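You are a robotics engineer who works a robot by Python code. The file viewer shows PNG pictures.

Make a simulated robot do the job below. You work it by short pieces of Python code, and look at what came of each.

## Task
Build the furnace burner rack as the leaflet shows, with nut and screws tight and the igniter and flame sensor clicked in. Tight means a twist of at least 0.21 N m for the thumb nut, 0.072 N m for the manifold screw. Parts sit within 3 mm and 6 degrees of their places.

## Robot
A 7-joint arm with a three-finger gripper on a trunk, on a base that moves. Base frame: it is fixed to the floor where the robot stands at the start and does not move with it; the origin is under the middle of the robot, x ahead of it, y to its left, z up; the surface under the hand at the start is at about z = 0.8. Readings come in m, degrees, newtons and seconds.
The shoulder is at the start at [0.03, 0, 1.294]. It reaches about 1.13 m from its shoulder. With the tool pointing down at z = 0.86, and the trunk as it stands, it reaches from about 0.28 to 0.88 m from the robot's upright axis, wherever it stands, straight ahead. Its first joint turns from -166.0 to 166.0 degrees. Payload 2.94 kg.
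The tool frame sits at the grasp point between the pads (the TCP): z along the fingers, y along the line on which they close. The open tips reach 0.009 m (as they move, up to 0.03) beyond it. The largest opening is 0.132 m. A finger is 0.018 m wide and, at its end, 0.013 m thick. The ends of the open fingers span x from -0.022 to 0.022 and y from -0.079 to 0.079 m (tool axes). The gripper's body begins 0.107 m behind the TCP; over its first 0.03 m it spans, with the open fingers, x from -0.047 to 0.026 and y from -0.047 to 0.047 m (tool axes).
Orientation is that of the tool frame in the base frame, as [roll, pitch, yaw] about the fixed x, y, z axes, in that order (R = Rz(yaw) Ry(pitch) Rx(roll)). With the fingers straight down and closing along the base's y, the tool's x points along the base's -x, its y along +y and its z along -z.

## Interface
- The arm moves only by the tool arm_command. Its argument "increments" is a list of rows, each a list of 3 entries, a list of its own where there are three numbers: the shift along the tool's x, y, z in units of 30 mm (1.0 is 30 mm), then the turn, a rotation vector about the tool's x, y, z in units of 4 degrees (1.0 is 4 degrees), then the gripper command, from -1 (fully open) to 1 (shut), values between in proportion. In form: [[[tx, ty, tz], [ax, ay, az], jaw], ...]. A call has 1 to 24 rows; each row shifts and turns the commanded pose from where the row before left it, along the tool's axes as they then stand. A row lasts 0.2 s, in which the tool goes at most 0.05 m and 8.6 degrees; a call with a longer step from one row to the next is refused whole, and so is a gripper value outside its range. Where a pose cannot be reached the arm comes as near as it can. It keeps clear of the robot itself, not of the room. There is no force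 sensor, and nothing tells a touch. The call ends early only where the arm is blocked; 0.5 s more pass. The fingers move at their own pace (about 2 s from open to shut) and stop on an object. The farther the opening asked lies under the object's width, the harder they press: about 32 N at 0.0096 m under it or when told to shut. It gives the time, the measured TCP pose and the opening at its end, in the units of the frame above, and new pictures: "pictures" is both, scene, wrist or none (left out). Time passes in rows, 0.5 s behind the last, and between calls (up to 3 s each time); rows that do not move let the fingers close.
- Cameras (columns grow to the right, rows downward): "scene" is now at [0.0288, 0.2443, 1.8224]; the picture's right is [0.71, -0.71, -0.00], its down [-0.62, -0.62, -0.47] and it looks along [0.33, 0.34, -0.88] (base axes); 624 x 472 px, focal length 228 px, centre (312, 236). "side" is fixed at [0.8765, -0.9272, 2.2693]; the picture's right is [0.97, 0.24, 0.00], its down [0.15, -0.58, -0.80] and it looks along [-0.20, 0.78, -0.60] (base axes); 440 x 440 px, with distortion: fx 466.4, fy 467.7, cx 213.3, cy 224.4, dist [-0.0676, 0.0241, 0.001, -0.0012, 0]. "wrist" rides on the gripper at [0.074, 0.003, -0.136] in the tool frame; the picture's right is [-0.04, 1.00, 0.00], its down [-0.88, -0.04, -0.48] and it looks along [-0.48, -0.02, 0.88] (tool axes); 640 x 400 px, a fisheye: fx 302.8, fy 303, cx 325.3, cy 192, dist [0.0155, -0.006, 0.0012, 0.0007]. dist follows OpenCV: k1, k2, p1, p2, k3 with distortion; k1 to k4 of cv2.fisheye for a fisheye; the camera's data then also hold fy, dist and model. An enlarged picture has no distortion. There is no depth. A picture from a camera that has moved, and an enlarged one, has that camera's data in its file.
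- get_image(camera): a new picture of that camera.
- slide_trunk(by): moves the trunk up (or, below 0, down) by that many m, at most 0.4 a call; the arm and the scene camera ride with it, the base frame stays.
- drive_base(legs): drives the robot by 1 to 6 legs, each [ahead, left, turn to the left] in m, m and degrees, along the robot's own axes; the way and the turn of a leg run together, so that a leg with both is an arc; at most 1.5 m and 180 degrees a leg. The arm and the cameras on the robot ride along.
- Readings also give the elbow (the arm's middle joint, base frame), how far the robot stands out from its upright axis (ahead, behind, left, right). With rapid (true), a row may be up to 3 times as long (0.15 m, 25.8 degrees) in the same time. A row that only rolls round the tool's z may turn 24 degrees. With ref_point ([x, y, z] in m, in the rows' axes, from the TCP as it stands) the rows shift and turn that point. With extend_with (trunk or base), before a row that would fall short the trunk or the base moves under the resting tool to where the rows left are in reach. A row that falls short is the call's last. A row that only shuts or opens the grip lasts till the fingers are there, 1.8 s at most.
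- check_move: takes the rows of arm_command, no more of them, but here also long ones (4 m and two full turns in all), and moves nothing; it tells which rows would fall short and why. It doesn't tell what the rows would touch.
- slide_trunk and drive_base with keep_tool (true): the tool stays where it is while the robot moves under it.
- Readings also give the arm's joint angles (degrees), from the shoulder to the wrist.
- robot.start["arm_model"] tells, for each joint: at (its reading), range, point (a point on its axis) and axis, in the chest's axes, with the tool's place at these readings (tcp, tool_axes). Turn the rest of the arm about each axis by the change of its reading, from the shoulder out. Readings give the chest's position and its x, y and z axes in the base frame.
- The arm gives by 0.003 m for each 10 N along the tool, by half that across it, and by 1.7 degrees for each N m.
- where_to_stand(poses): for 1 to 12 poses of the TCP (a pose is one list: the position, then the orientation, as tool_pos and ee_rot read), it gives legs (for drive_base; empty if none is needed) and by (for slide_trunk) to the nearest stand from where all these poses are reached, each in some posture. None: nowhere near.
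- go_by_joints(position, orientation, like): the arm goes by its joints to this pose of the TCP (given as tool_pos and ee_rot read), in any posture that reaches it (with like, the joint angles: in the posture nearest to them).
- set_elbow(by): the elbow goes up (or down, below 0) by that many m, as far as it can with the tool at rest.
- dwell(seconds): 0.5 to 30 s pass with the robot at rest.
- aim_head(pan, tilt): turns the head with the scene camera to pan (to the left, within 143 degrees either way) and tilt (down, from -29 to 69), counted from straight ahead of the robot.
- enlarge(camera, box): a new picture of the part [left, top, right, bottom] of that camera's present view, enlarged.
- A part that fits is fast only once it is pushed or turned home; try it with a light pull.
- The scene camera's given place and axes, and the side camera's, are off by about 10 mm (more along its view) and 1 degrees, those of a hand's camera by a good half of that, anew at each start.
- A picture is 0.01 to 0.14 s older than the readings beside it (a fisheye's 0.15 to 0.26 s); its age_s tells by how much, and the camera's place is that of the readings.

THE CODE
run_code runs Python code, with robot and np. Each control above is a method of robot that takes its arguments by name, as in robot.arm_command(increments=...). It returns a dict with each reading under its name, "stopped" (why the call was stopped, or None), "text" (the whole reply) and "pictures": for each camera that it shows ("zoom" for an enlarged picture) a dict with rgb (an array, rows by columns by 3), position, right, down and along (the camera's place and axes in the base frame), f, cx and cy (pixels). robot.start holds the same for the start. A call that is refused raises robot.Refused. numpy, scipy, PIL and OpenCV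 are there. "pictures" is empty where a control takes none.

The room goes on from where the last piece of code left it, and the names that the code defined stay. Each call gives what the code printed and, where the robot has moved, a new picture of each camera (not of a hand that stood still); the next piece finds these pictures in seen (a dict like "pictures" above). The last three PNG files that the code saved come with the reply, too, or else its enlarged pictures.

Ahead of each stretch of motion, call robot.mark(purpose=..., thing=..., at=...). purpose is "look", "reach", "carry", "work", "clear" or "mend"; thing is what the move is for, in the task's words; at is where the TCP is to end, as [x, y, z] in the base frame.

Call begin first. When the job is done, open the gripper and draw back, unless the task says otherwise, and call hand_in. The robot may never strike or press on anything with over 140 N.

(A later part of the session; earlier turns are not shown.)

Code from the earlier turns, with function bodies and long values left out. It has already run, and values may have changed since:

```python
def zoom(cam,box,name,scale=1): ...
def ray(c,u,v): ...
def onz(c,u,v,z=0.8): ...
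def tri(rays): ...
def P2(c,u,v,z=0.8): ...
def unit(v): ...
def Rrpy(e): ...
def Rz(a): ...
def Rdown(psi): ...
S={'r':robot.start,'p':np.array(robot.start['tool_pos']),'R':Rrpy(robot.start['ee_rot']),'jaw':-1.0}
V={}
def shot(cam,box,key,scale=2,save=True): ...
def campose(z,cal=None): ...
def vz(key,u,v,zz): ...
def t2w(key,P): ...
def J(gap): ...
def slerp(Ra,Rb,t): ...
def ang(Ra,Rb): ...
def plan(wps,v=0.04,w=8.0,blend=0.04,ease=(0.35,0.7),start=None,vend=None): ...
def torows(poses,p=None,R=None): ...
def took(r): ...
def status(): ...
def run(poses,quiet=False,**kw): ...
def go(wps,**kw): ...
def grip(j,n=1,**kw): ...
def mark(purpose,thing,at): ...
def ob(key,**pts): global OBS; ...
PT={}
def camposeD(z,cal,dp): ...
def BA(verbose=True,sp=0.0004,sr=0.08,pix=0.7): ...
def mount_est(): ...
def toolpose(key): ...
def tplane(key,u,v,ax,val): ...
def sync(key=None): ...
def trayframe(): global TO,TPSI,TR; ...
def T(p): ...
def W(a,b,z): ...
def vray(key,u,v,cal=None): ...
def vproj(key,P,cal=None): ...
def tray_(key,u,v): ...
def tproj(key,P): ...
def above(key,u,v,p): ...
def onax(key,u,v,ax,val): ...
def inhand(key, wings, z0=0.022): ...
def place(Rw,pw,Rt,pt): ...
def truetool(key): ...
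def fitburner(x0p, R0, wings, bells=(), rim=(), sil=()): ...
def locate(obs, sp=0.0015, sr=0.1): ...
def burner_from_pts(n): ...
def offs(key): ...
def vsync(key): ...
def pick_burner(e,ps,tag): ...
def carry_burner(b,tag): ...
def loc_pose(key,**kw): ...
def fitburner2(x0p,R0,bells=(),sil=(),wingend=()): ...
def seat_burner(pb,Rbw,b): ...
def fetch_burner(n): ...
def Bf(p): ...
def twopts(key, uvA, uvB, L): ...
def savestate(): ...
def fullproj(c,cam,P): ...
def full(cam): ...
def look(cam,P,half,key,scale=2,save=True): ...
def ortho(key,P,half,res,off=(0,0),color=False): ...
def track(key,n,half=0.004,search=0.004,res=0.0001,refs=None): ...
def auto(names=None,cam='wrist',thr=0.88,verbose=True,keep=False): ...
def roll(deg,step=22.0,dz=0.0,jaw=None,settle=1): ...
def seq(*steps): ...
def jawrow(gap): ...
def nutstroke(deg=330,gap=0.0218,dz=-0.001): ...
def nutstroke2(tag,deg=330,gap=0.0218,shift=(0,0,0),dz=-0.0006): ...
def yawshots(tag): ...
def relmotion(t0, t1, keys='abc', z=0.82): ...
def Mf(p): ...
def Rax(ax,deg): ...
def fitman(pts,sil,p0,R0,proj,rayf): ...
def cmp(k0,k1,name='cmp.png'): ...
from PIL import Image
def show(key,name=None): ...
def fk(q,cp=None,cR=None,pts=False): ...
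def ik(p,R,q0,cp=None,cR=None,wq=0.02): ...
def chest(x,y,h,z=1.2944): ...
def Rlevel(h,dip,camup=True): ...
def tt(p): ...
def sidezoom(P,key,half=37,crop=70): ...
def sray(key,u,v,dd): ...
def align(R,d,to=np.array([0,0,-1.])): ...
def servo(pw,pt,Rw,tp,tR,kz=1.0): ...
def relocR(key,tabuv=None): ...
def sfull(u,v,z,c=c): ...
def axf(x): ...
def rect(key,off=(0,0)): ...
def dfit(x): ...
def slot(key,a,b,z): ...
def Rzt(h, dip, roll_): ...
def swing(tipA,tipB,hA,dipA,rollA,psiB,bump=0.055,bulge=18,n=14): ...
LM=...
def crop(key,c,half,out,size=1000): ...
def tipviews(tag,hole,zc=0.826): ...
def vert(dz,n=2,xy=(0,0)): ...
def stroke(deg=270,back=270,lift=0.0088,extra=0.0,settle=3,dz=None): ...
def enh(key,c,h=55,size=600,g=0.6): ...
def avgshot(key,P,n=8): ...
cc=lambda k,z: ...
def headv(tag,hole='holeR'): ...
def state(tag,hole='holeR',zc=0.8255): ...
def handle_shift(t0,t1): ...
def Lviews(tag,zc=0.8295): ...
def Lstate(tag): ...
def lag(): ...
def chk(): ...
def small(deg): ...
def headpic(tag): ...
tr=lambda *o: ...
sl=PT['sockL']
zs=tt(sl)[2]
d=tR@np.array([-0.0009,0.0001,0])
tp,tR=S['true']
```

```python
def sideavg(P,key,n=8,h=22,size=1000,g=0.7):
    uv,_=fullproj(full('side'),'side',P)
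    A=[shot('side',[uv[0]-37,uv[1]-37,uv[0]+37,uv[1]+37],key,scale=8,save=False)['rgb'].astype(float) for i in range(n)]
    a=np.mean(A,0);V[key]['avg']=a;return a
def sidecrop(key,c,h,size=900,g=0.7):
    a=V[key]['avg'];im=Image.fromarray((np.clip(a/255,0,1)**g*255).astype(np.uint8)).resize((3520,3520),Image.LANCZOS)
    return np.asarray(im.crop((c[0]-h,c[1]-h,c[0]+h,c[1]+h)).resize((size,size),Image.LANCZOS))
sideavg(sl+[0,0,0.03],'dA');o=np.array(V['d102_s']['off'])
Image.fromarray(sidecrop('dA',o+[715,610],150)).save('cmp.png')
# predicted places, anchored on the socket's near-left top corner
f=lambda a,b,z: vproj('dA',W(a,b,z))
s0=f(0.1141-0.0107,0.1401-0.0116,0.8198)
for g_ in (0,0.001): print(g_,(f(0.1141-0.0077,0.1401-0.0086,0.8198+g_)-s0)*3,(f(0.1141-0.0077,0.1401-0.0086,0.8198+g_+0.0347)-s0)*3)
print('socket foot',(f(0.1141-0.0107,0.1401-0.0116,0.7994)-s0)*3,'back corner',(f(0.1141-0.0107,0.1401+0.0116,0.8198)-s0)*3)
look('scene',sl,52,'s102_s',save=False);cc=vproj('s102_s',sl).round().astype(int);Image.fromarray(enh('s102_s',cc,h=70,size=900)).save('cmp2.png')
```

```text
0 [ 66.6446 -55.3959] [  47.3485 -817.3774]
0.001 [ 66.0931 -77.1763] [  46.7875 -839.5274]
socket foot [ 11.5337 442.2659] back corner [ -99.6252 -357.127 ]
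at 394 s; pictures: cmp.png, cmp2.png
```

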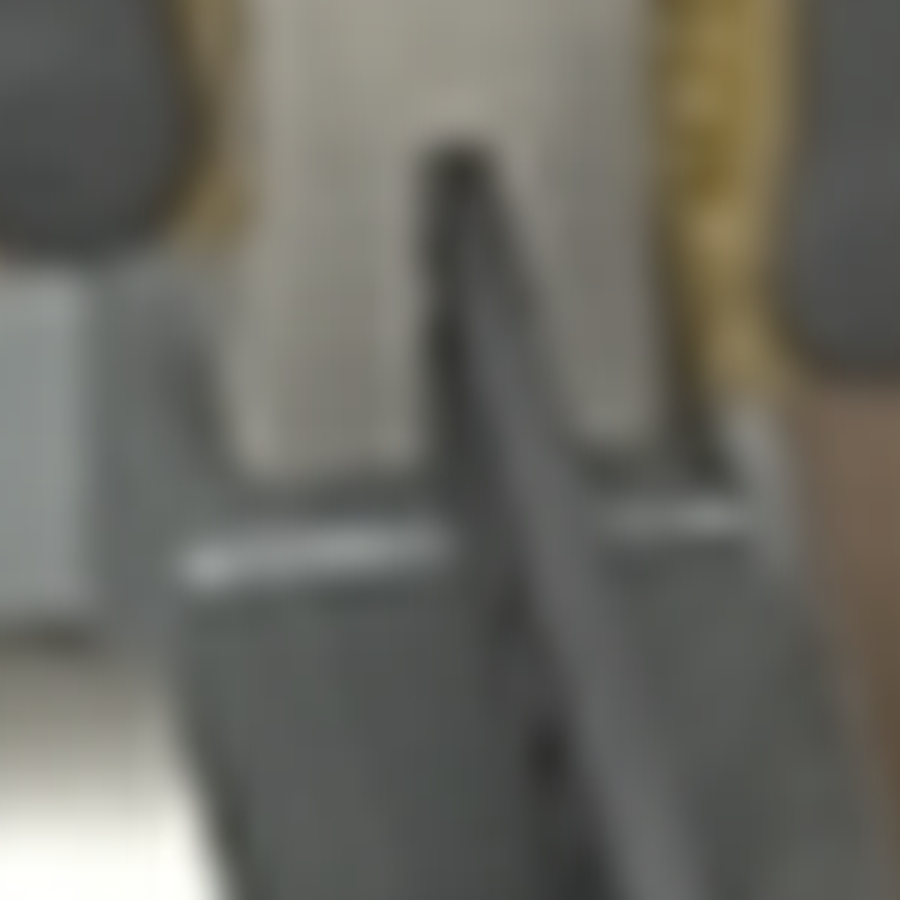

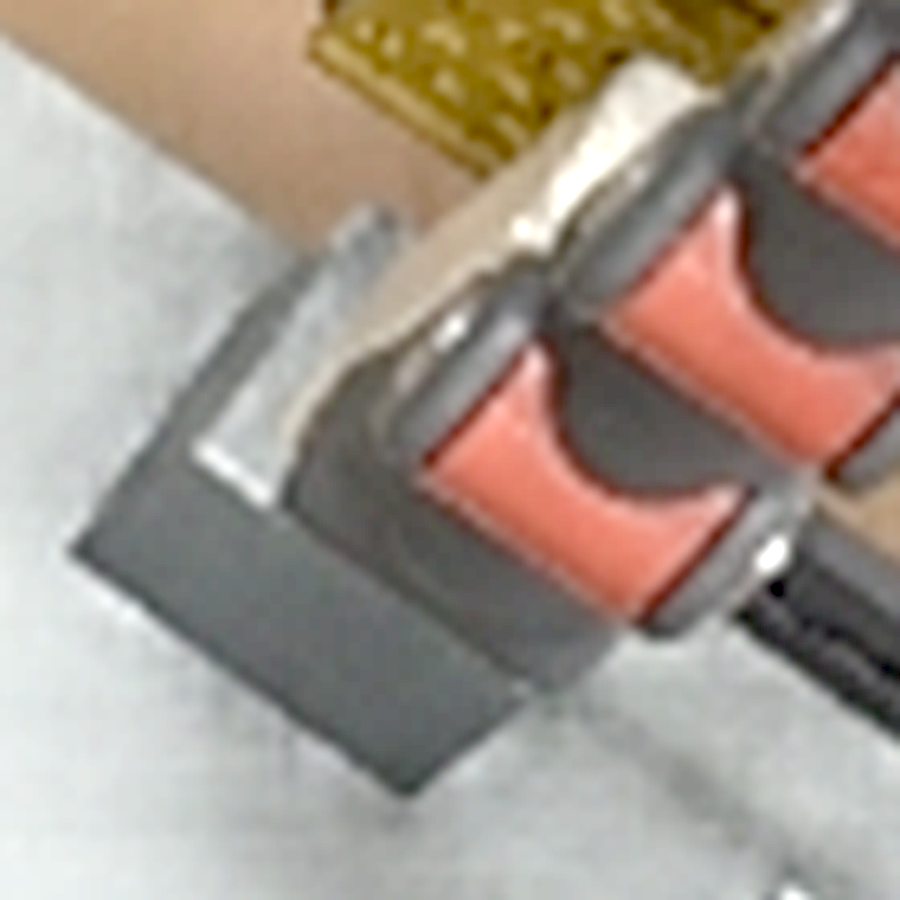

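```python
run(seq(lambda:vert(-0.006,n=3),lambda:vert(0,n=3)))
auto(LM,thr=0.85);tp,tR=S['true']
look('wrist',sl+[0,0,0.012],54,'w103_s');sideavg(sl+[0,0,0.03],'dB')
Image.fromarray(np.hstack([sidecrop(k,o+[715,520],250) for k in ('dA','dB')])).save('cmp.png')
```

```text
6 rows
t 394.9 pos [0.3097, 1.0047, 0.8625] rot [-180.0, 0.3, 115.1] gap 0.0157 j [-15.2, 43.5, 36.4, 68.2, -0.4, 31.9, 101.5] stop None
  meas-cmd mm [-0.5674  0.1036 13.5   ] deg [-0.2718 -0.127   0.1056] base [-0.2323, 0.6196, 21.0] chest z 1.2983
tracked [('FL', 0.3), ('BL', 0.3)]
true-cmd [-1.755   0.3076 12.3179] [-0.253  -0.0458  0.0081]
  true TCP in tray [0.1135 0.1392 0.8613]
at 395 s; pictures: scene, wrist, side, w103_s.png, cmp.png
```

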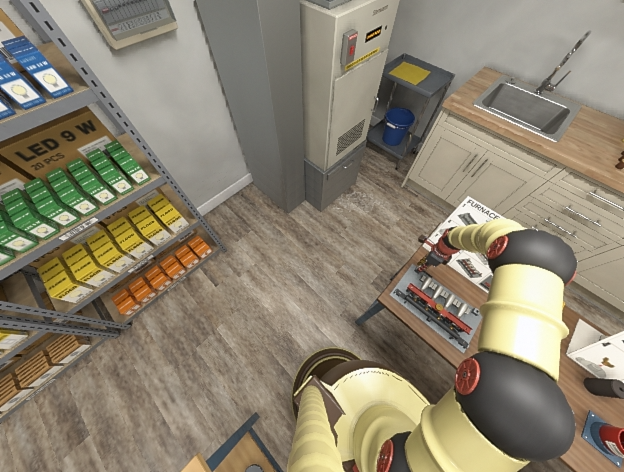

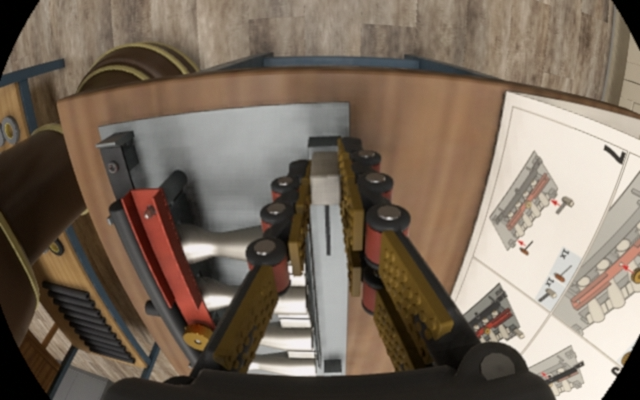

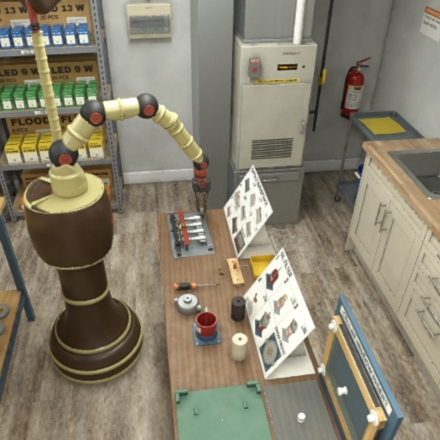

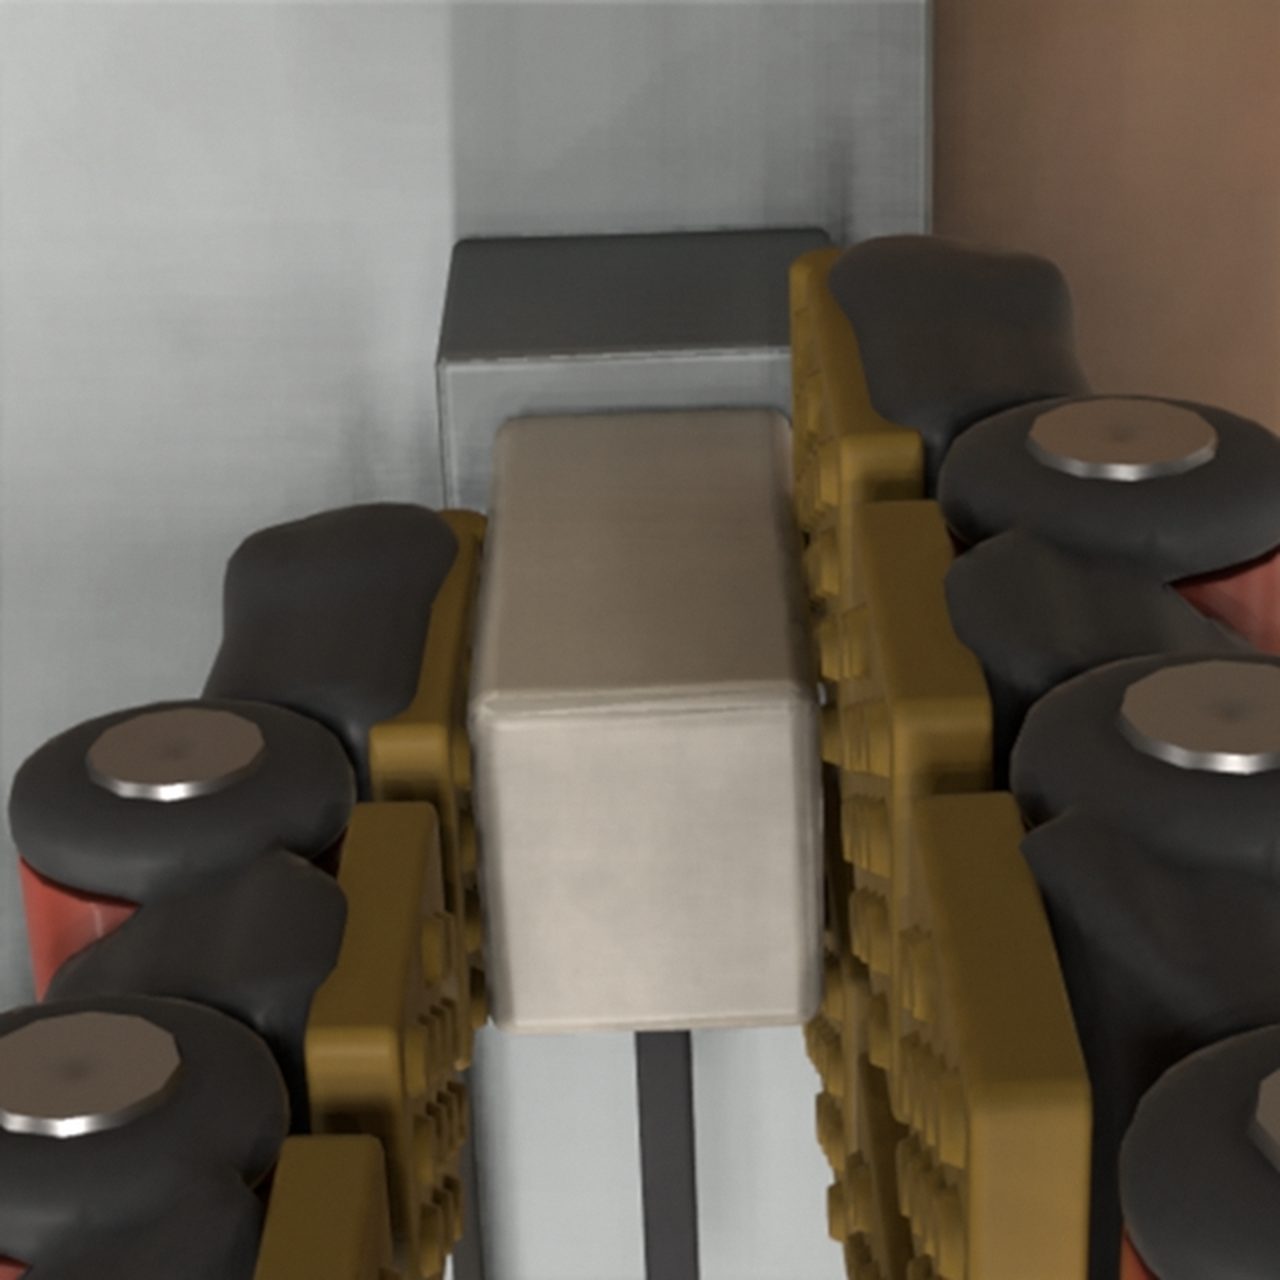

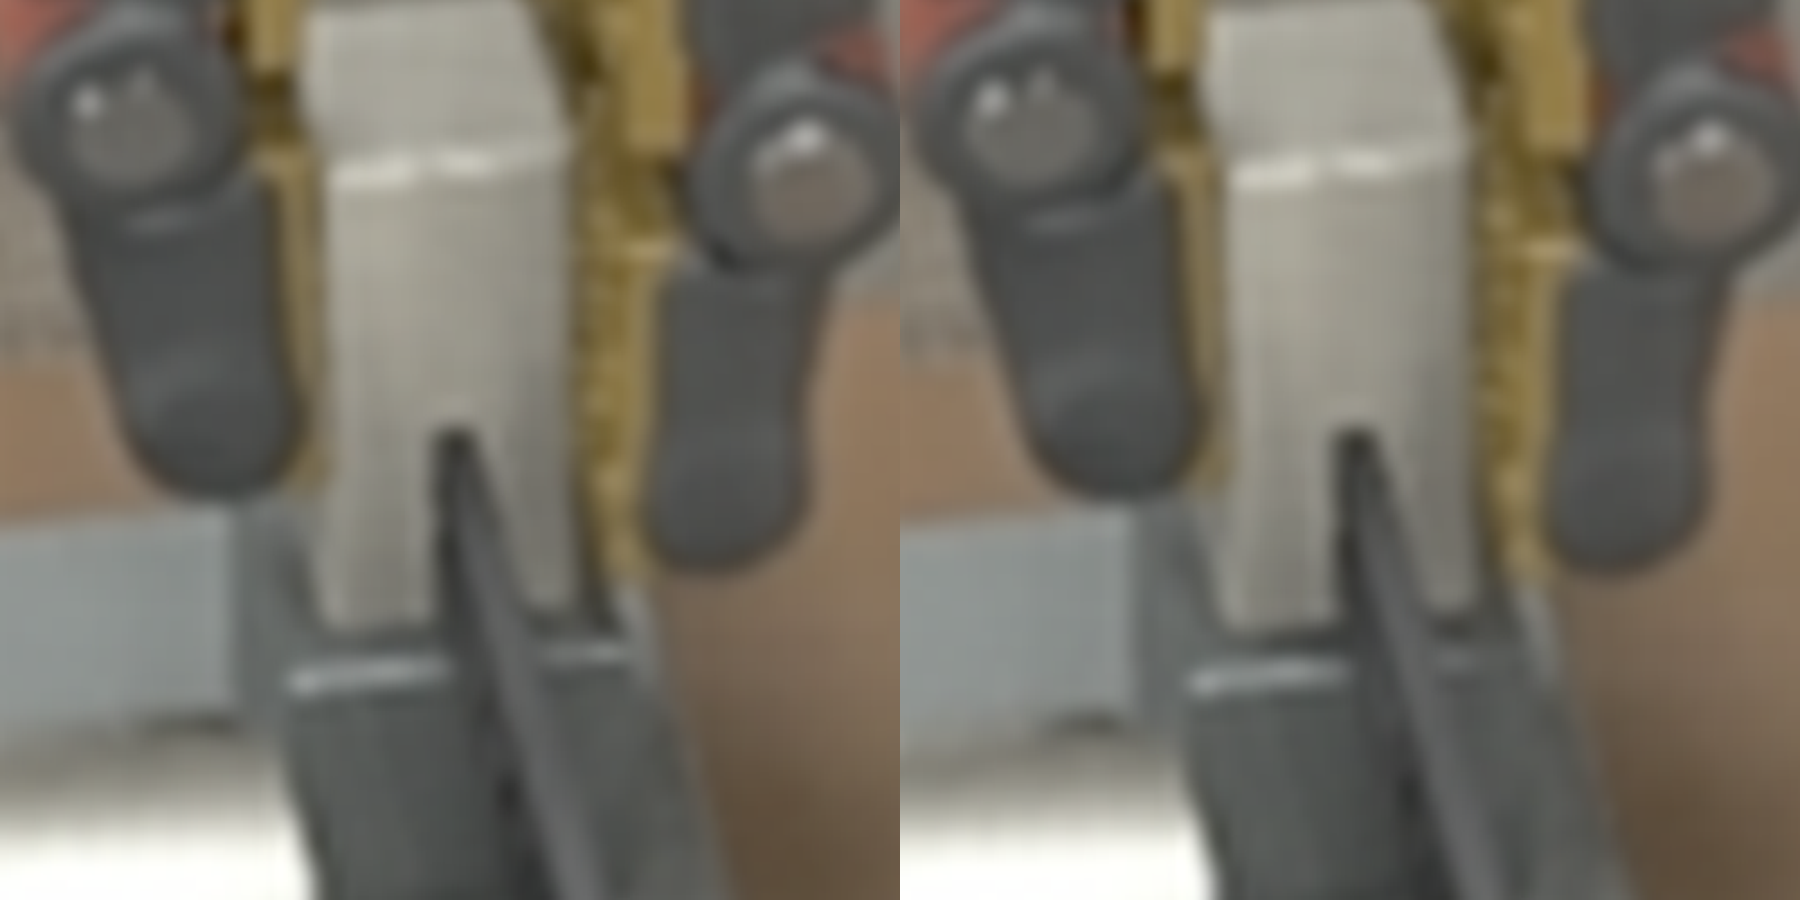

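```python
run(seq(lambda:vert(0.0135,n=3),lambda:vert(0.0023,n=2),lambda:vert(0,n=3)))
auto(LM,thr=0.85);tp,tR=S['true']
look('wrist',sl+[0,0,0.012],54,'w104_s');sideavg(sl+[0,0,0.03],'dC')
Image.fromarray(np.hstack([sidecrop(k,o+[715,560],250) for k in ('dB','dC')])).save('cmp.png')
```

```text
8 rows
t 396.6 pos [0.3095, 1.0047, 0.8625] rot [179.9, 0.3, 115.1] gap 0.0157 j [-15.3, 42.0, 37.1, 69.6, -0.6, 30.8, 101.8] stop None
  meas-cmd mm [-0.7674  0.1036 -2.3   ] deg [-0.2295 -0.2176  0.1059] base [-0.2322, 0.6196, 21.0] chest z 1.2987
tracked [('FL', 0.3), ('BL', 0.3)]
true-cmd [-1.9394  0.2792 -3.3594] [-0.2627 -0.1638 -0.0056]
  true TCP in tray [0.1133 0.1393 0.8614]
at 397 s; pictures: scene, wrist, side, w104_s.png, cmp.png
```

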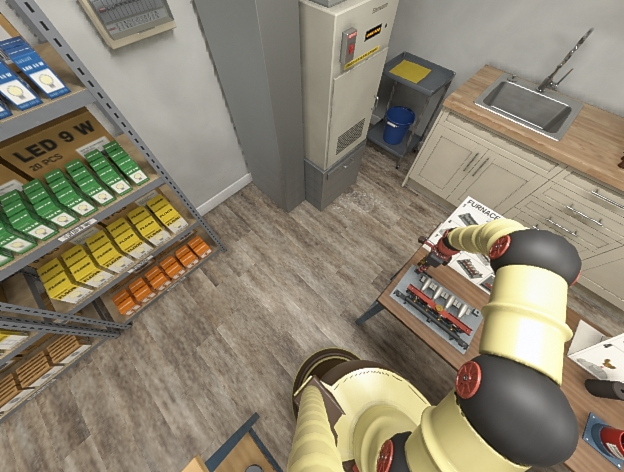

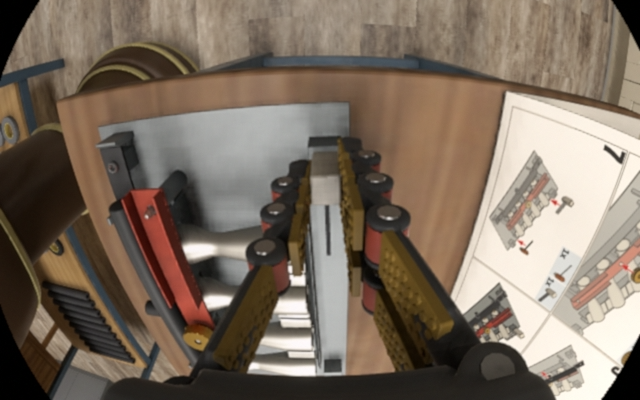

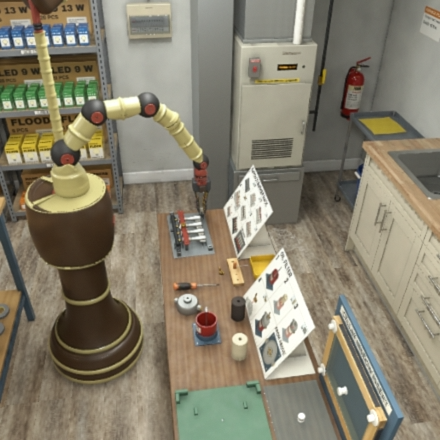

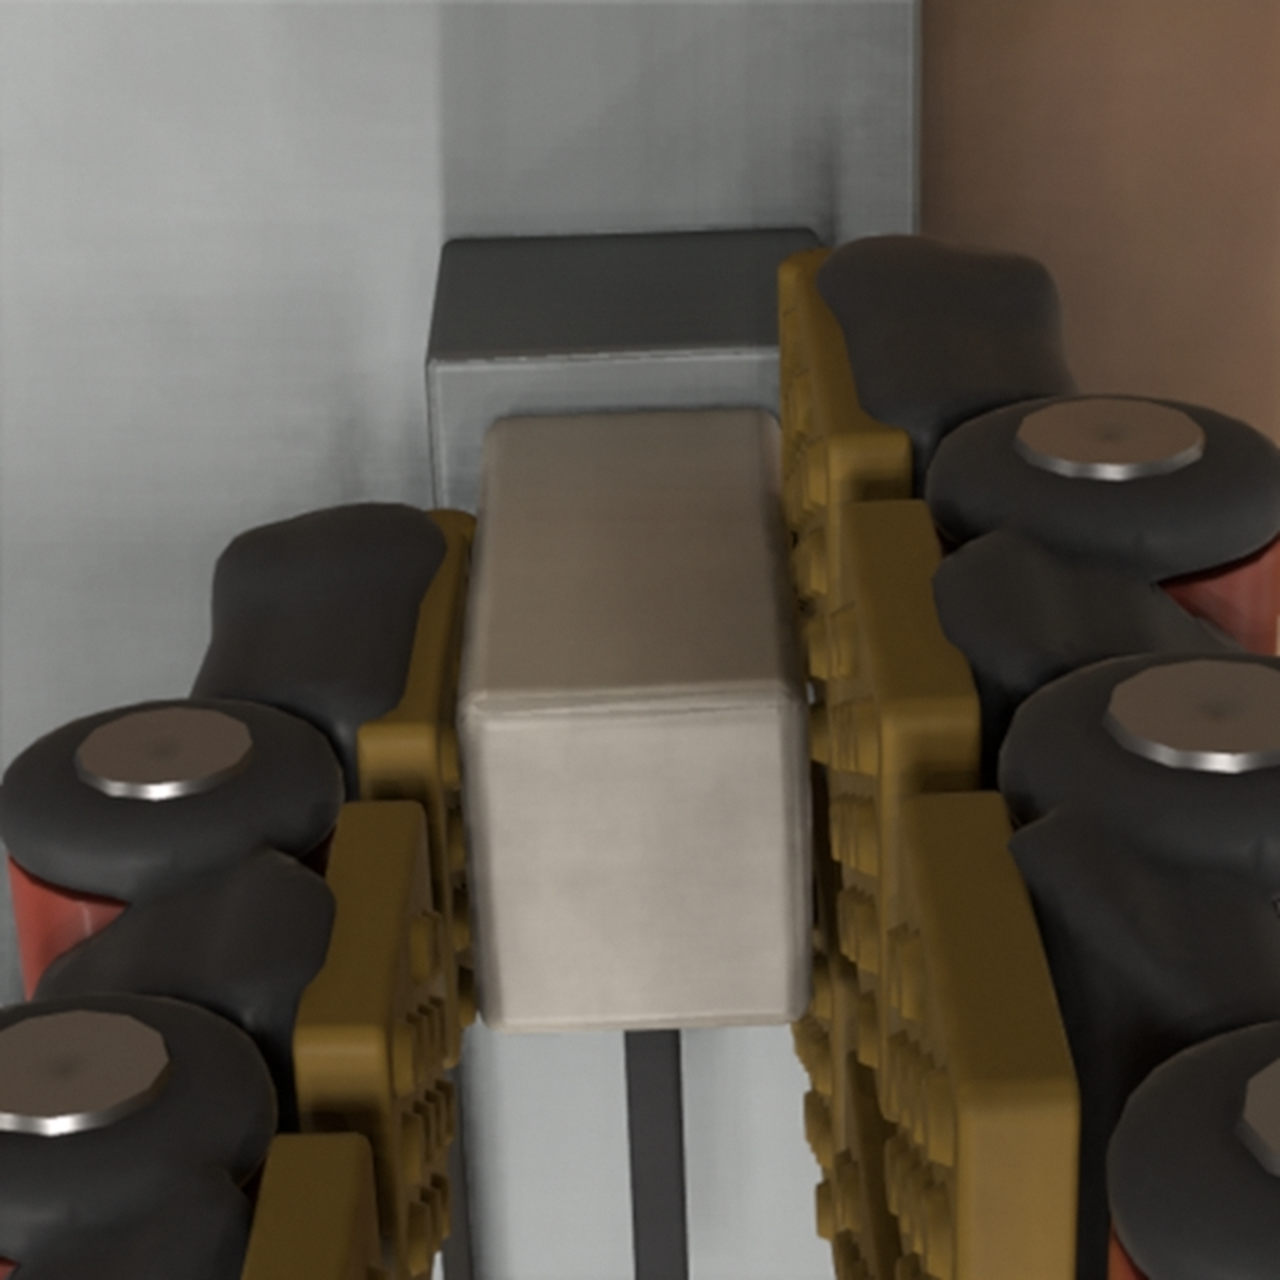

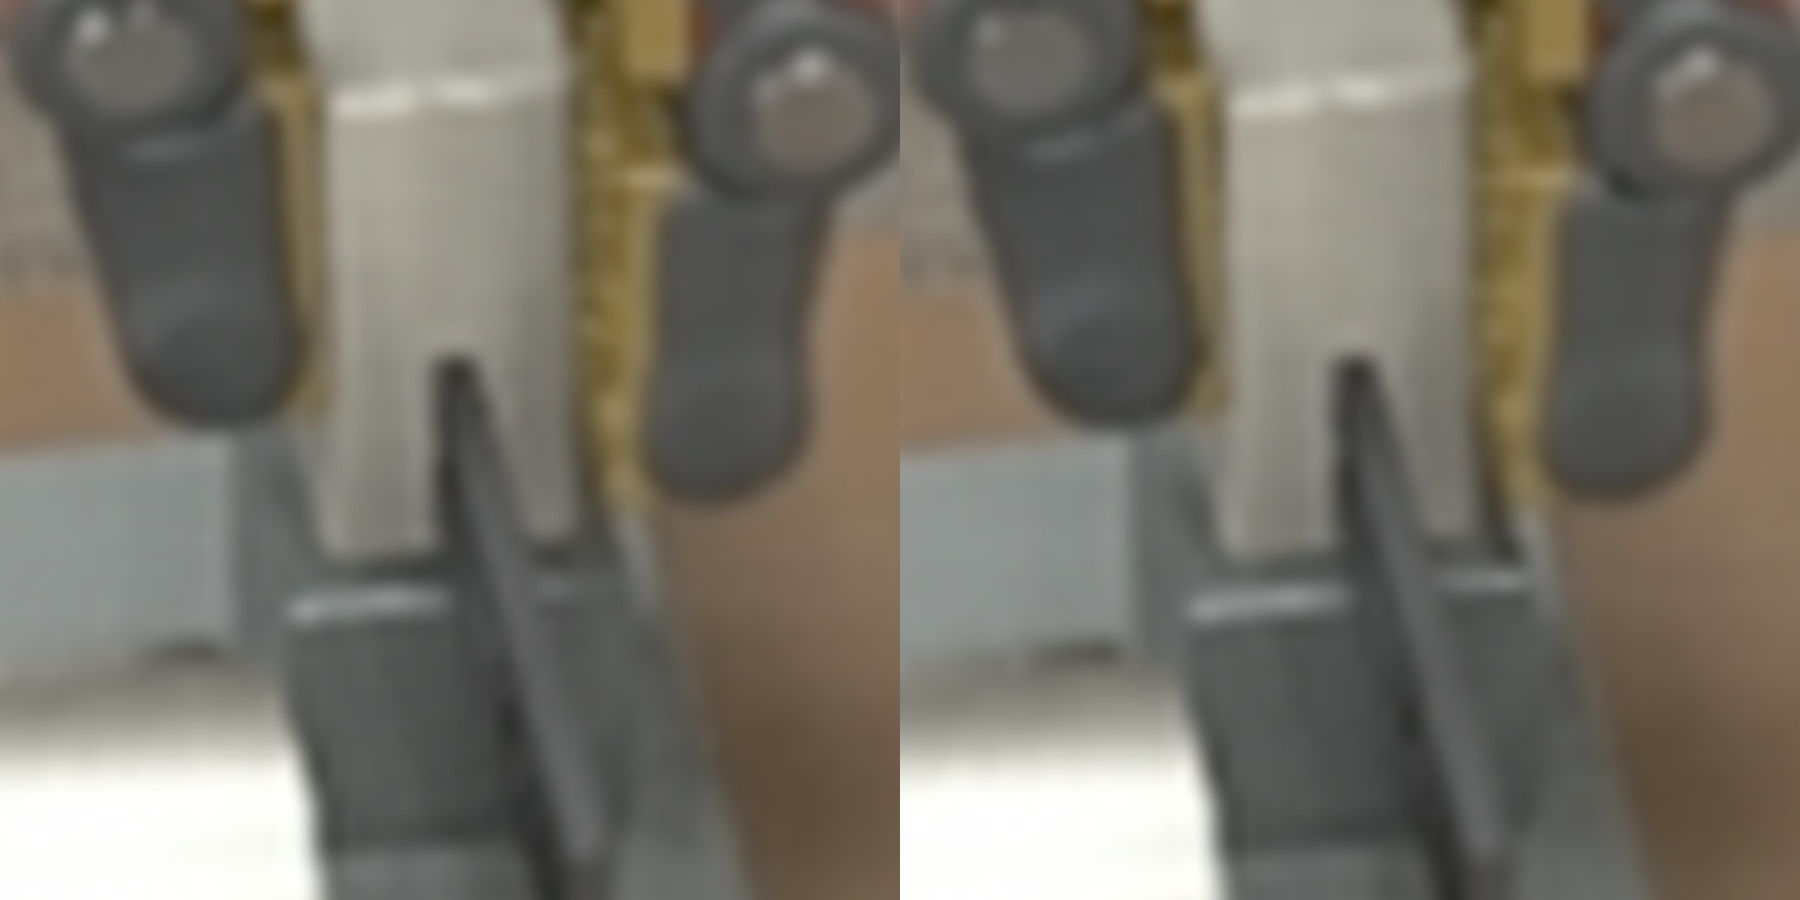

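```python
mark('clear','igniter',S['p']+[0,0,0.055])
run(seq(lambda:jawrow(0.025),lambda:vert(0,n=2)))
auto(LM,thr=0.85)
r0=vz('s95_i',676,494,0.831);r1=vz('s95_i',726,390,0.831);print('rod',r0,r1,np.degrees(np.arctan2(*(r1-r0)[[1,0]])))
st=PT['sensTop'];RI=Rdown(23.1);pI=np.r_[st[:2],0.902]+[0.0012,-0.0018,0]
p0=S['p'].copy();R0=S['R']
wps=[(p0+[0,0,0.062],R0,None),(W(0.15,-0.14,0.928),slerp(R0,RI,0.75),None),(pI+[0,0,0.022],RI,J(0.024)),(pI,RI,J(0.024))]
P=plan(wps,v=0.038,w=8,blend=0.025,ease=(0.3,0.6));P+=[P[-1]]*4
for a,A,jj in P: print(np.round(T(a),3))
print(robot.check_move(increments=torows(P[1::2]))['text'][:300])
```

```text
3 rows
t 398.0 pos [0.3078, 1.0054, 0.8638] rot [179.9, 0.4, 115.1] gap 0.0249 j [-15.2, 42.1, 36.9, 69.5, -0.6, 31.2, 101.8] stop None
  meas-cmd mm [-2.4674  0.8036 -1.    ] deg [-0.32   -0.2599  0.106 ] base [-0.2323, 0.6196, 21.0] chest z 1.2991
tracked [('FL', 1.6), ('BL', 0.9), ('BR', 0.8), ('pinL', 2.0)]
true-cmd [-1.7825  0.4304 -0.9664] [-0.2381 -0.1472  0.0807]
  true TCP in tray [0.1135 0.1393 0.8638]
rod [0.5861 0.6384 0.831 ] [0.6301 0.6571 0.831 ] 23.029448192689564
[0.115 0.138 0.876]
[0.115 0.138 0.899]
[0.117 0.12  0.926]
[0.121 0.086 0.927]
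[0.126 0.053 0.927]
[0.13  0.019 0.927]
[ 0.134 -0.014  0.927]
[ 0.138 -0.047  0.928]
[ 0.143 -0.081  0.928]
[ 0.147 -0.114  0.928]
[ 0.153 -0.151  0.928]
[ 0.163 -0.187  0.927]
[ 0.173 -0.223  0.926]
[ 0.183 -0.26   0.925]
[ 0.194 -0.296  0.924]
[ 0.198 -0.313  0.913]
[ 0.198 -0.313  0.902]
[ 0.198 -0.313  0.902]
[ 0.198 -0.313  0.902]
[ 0.198 -0.313  0.902]
[ 0.198 -0.313  0.902]
every row is in reach
at 398 s; pictures: scene, wrist, side, 1831_zoom.png, 1832_zoom.png, 1833_zoom.png
```

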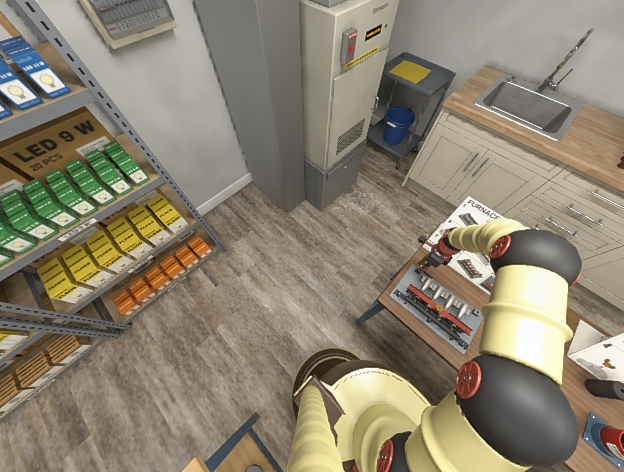

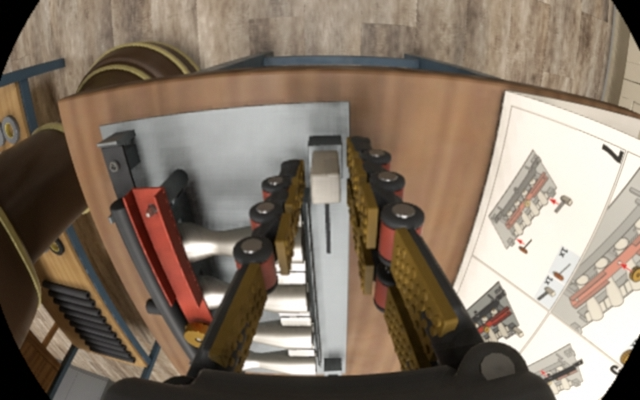

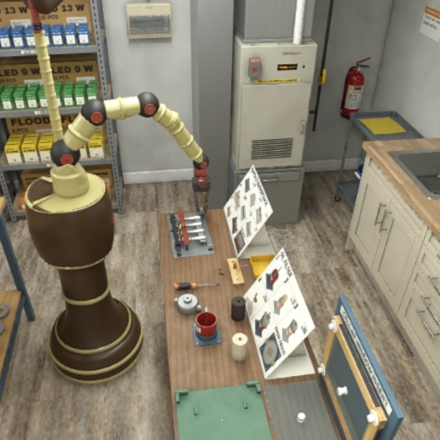

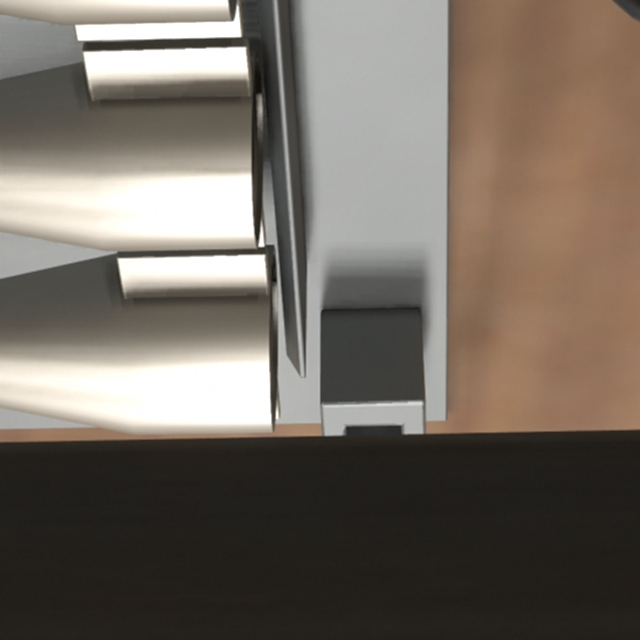

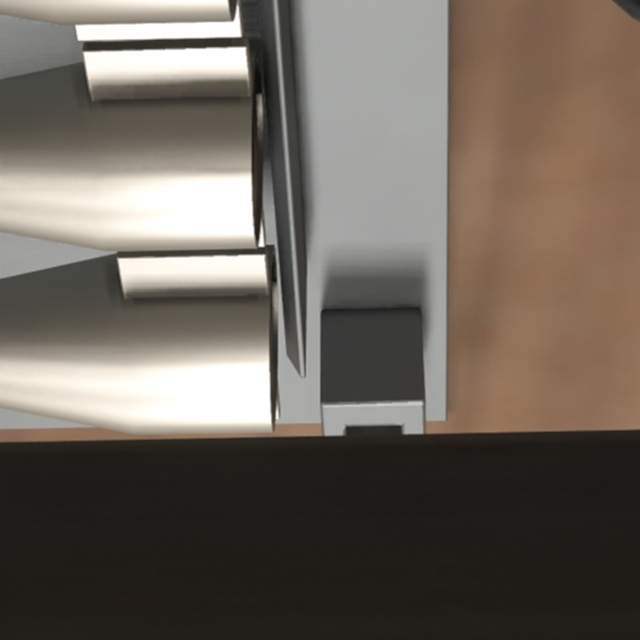

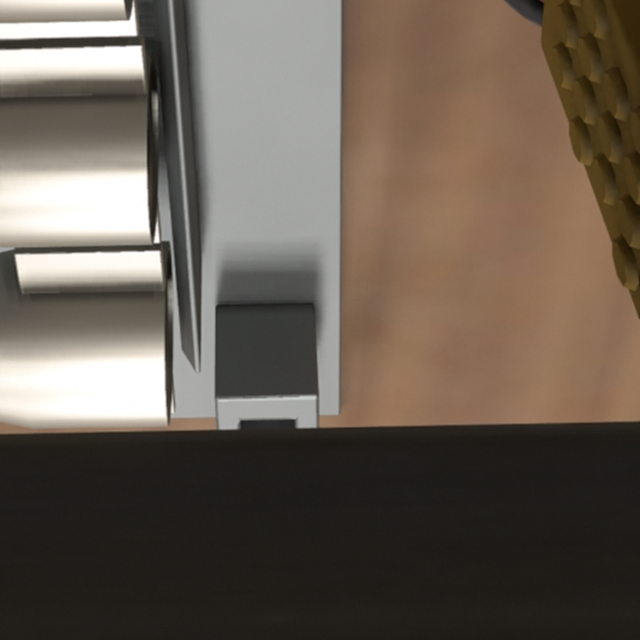

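```python
run(P[:3],quiet=True) if False else None
mark('reach','flame sensor',np.r_[st[:2],0.860])
run(P)
auto(LM,thr=0.85);tp,tR=S['true']
look('wrist',st-[0,0,0.01],70,'w105_i');print(vproj('w105_i',st),tt(st))
```

```text
21 rows
t 403.2 pos [0.5763, 0.6305, 0.9033] rot [-179.9, 0.2, -157.0] gap 0.0249 j [21.1, 60.3, 21.4, 46.6, 0.2, 51.1, -23.2] stop None
  meas-cmd mm [-0.3 -0.2  1.3] deg [-0.0137 -0.2232 -0.1002] base [-0.2323, 0.6196, 21.0] chest z 1.2999
tracked [('BR', 0.3), ('wing', 0.3), ('sockR1', 1.2), ('sockR2', 1.3), ('sockR4', 0.5)]
true-cmd [-0.5439 -0.7543  0.7376] [ 0.0733 -0.1144 -0.0662]
  true TCP in tray [ 0.1975 -0.3137  0.9027]
[630.4269 724.1081] [-0.0003  0.0026  0.0484]
at 403 s; pictures: scene, wrist, side, w105_i.png
```

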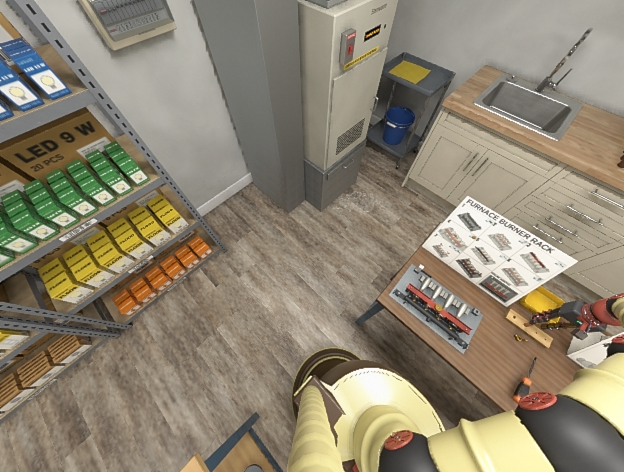

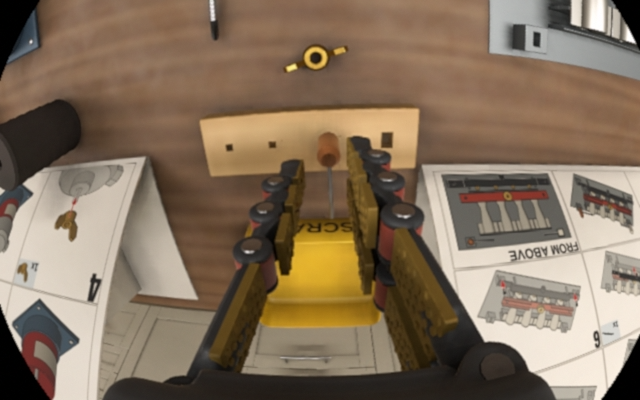

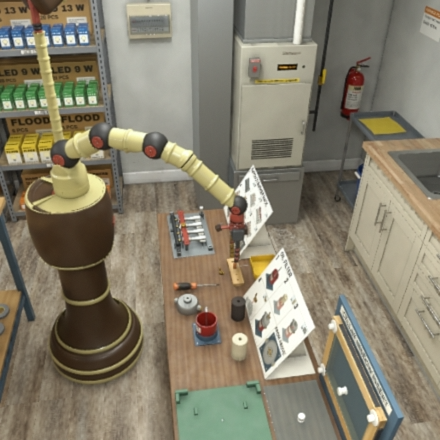

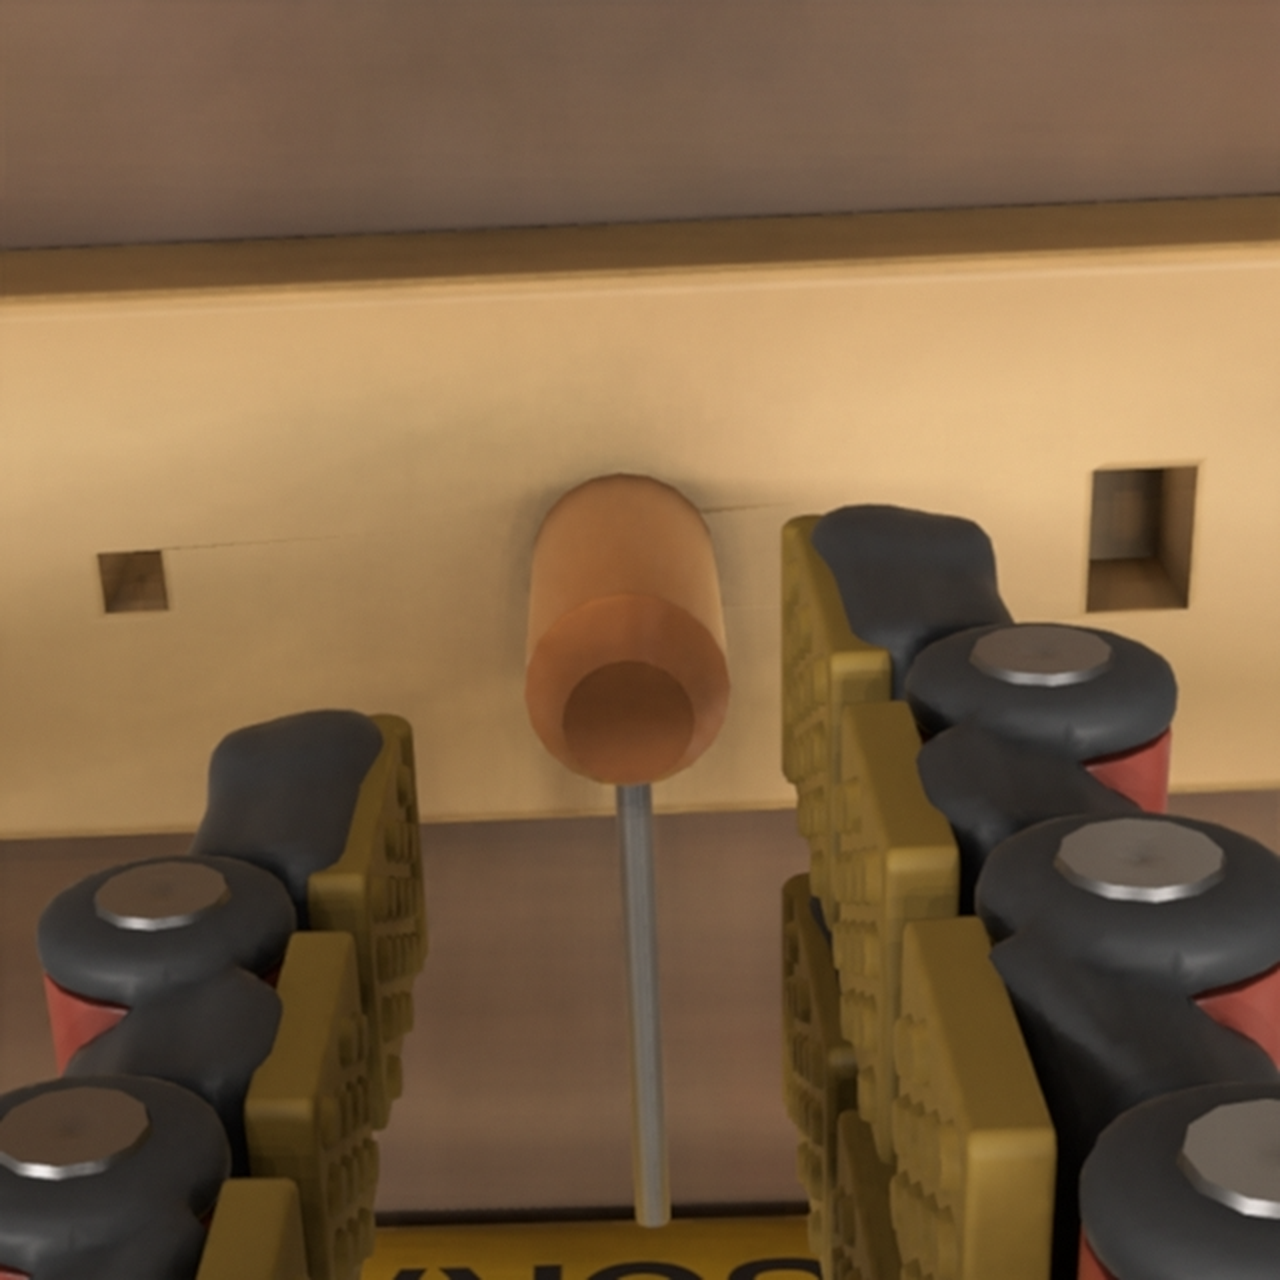

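```python
sc=vz('w105_i',628,721,0.8543);print(sc,tt(sc))
e0=vz('w105_i',633,790,0.831);e1=vz('w105_i',652,1222,0.831);hdg=np.degrees(np.arctan2(*(e1-e0)[[1,0]]));print(hdg,tt(e1))
pc,Rc=servo(np.r_[sc[:2],0.860],np.array([0,0.0005,0]),Rdown(hdg),tp,tR)
P=plan([(pc+[0,0,0.028],Rc,None),(pc,Rc,None)],v=0.014,blend=0.008,ease=(0.6,));P+=[P[-1]]*3
run(P)
auto(LM,thr=0.85);tp,tR=S['true']
look('wrist',sc-[0,0,0.01],70,'w106_i');print(tt(sc))
```

```text
[0.5752 0.6322 0.8543] [-0.      0.0024  0.0484]
23.720035296225255 [-0.0608  0.0032  0.0719]
7 rows
t 404.6 pos [0.575, 0.6334, 0.8597] rot [180.0, 0.1, -156.4] gap 0.0249 j [21.0, 64.8, 21.2, 44.2, 0.2, 49.4, -23.6] stop None
  meas-cmd mm [-0.9754  0.866   0.4376] deg [ 0.1134 -0.206  -0.1862] base [-0.2323, 0.6196, 21.0] chest z 1.2999
tracked [('BR', 0.6), ('sockR', 1.8), ('wing', 0.3), ('sockR1', 1.6), ('sockR2', 1.2), ('sockR3', 1.7), ('sockR4', 0.7)]
true-cmd [-1.7138  0.8507  1.1861] [ 0.221  -0.1139 -0.216 ]
  true TCP in tray [ 0.1974 -0.3098  0.8604]
[-0.0004 -0.0015  0.0061]
at 405 s; pictures: scene, wrist, side, w106_i.png
```

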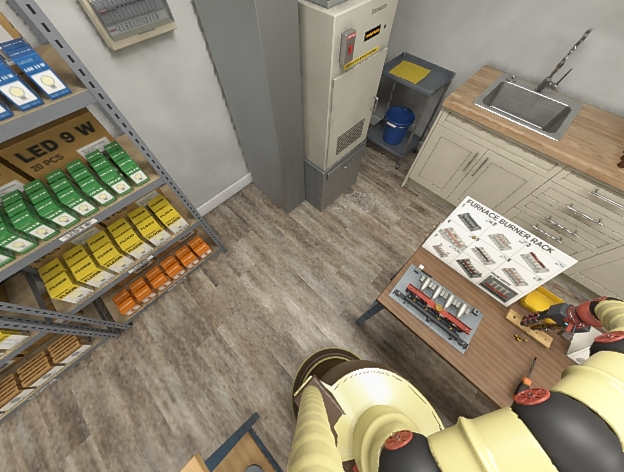

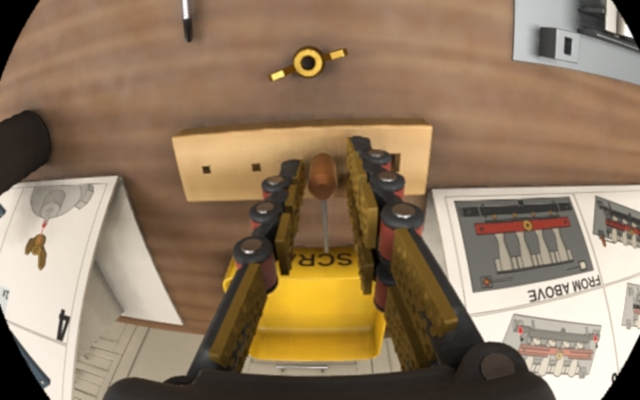

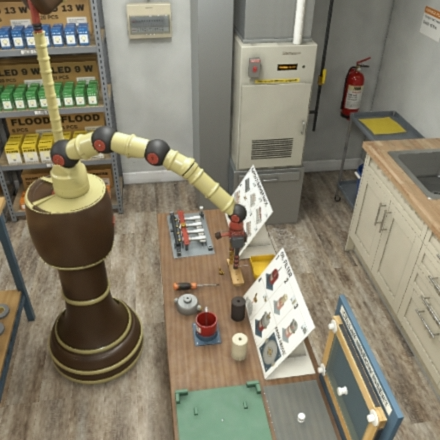

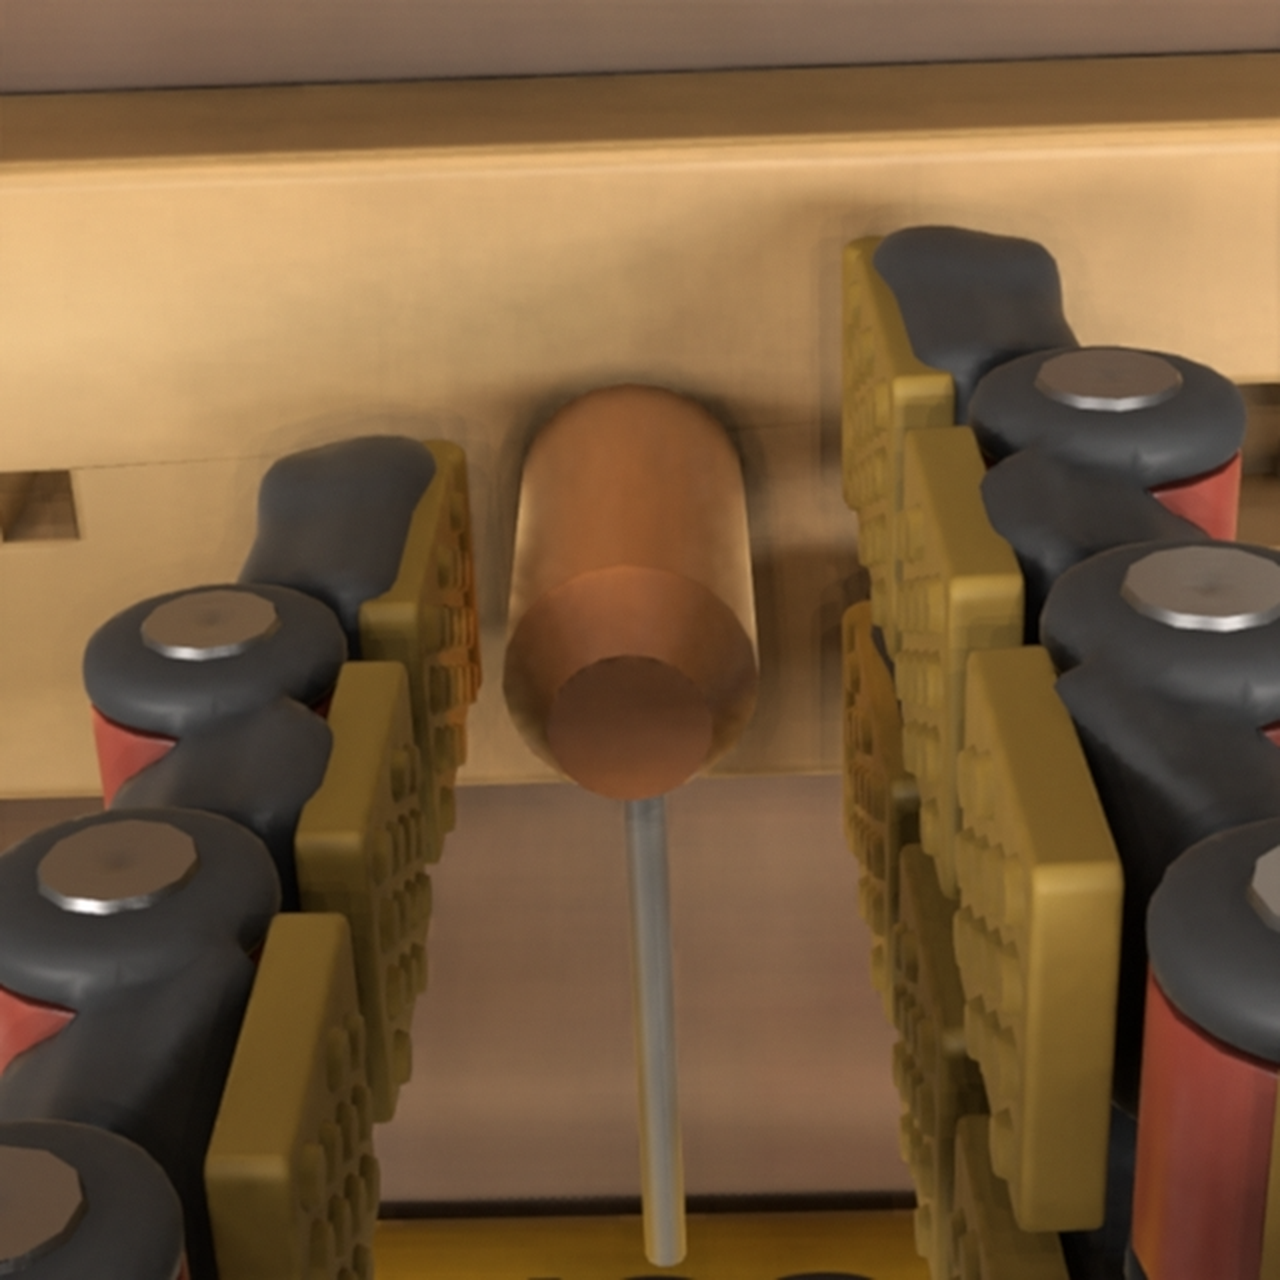

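```python
d=tR@np.array([-0.0003,-0.0016,0])
run([(S['p']+d,S['R'],J(0.021)),(S['p']+d,S['R'],J(0.017))]+[(S['p']+d,S['R'],J(0.003))]*3,quiet=True);status()
mark('carry','flame sensor',np.r_[PT['sockR'][:2],0.861])
run(seq(lambda:vert(0.004,n=2),lambda:vert(0.012,n=3),lambda:vert(0,n=3)))
auto(LM,thr=0.85);tp,tR=S['true']
look('wrist',tp+tR@np.array([0,0,0.03]),70,'w107_i');sidezoom(st,'d107_i',crop=70)
```

```text
t 406.3 pos [0.5762, 0.6318, 0.8594] rot [-179.9, 0.3, -155.9] gap 0.0156 j [21.0, 64.9, 21.2, 44.1, 0.1, 49.2, -24.1] stop None
  meas-cmd mm [-0.6901  0.6125  0.1411] deg [ 0.104  -0.4289  0.3137] base [-0.2323, 0.6196, 21.0] chest z 1.2999
8 rows
t 408.0 pos [0.5752, 0.6334, 0.8744] rot [-179.9, 0.3, -155.9] gap 0.0156 j [21.0, 63.0, 21.4, 45.3, 0.1, 49.6, -24.0] stop None
  meas-cmd mm [-1.6901  2.2125 -0.8589] deg [ 0.104  -0.4289  0.3137] base [-0.2323, 0.6196, 21.0] chest z 1.2999
tracked [('BR', 0.4), ('wing', 0.3), ('sockR1', 1.2), ('sockR2', 1.4), ('sockR4', 0.5)]
true-cmd [-1.5289  1.754   0.0791] [ 0.067  -0.3647  0.2895]
  true TCP in tray [ 0.1982 -0.3107  0.8753]
at 408 s; pictures: scene, wrist, side, w107_i.png, d107_i.png
```

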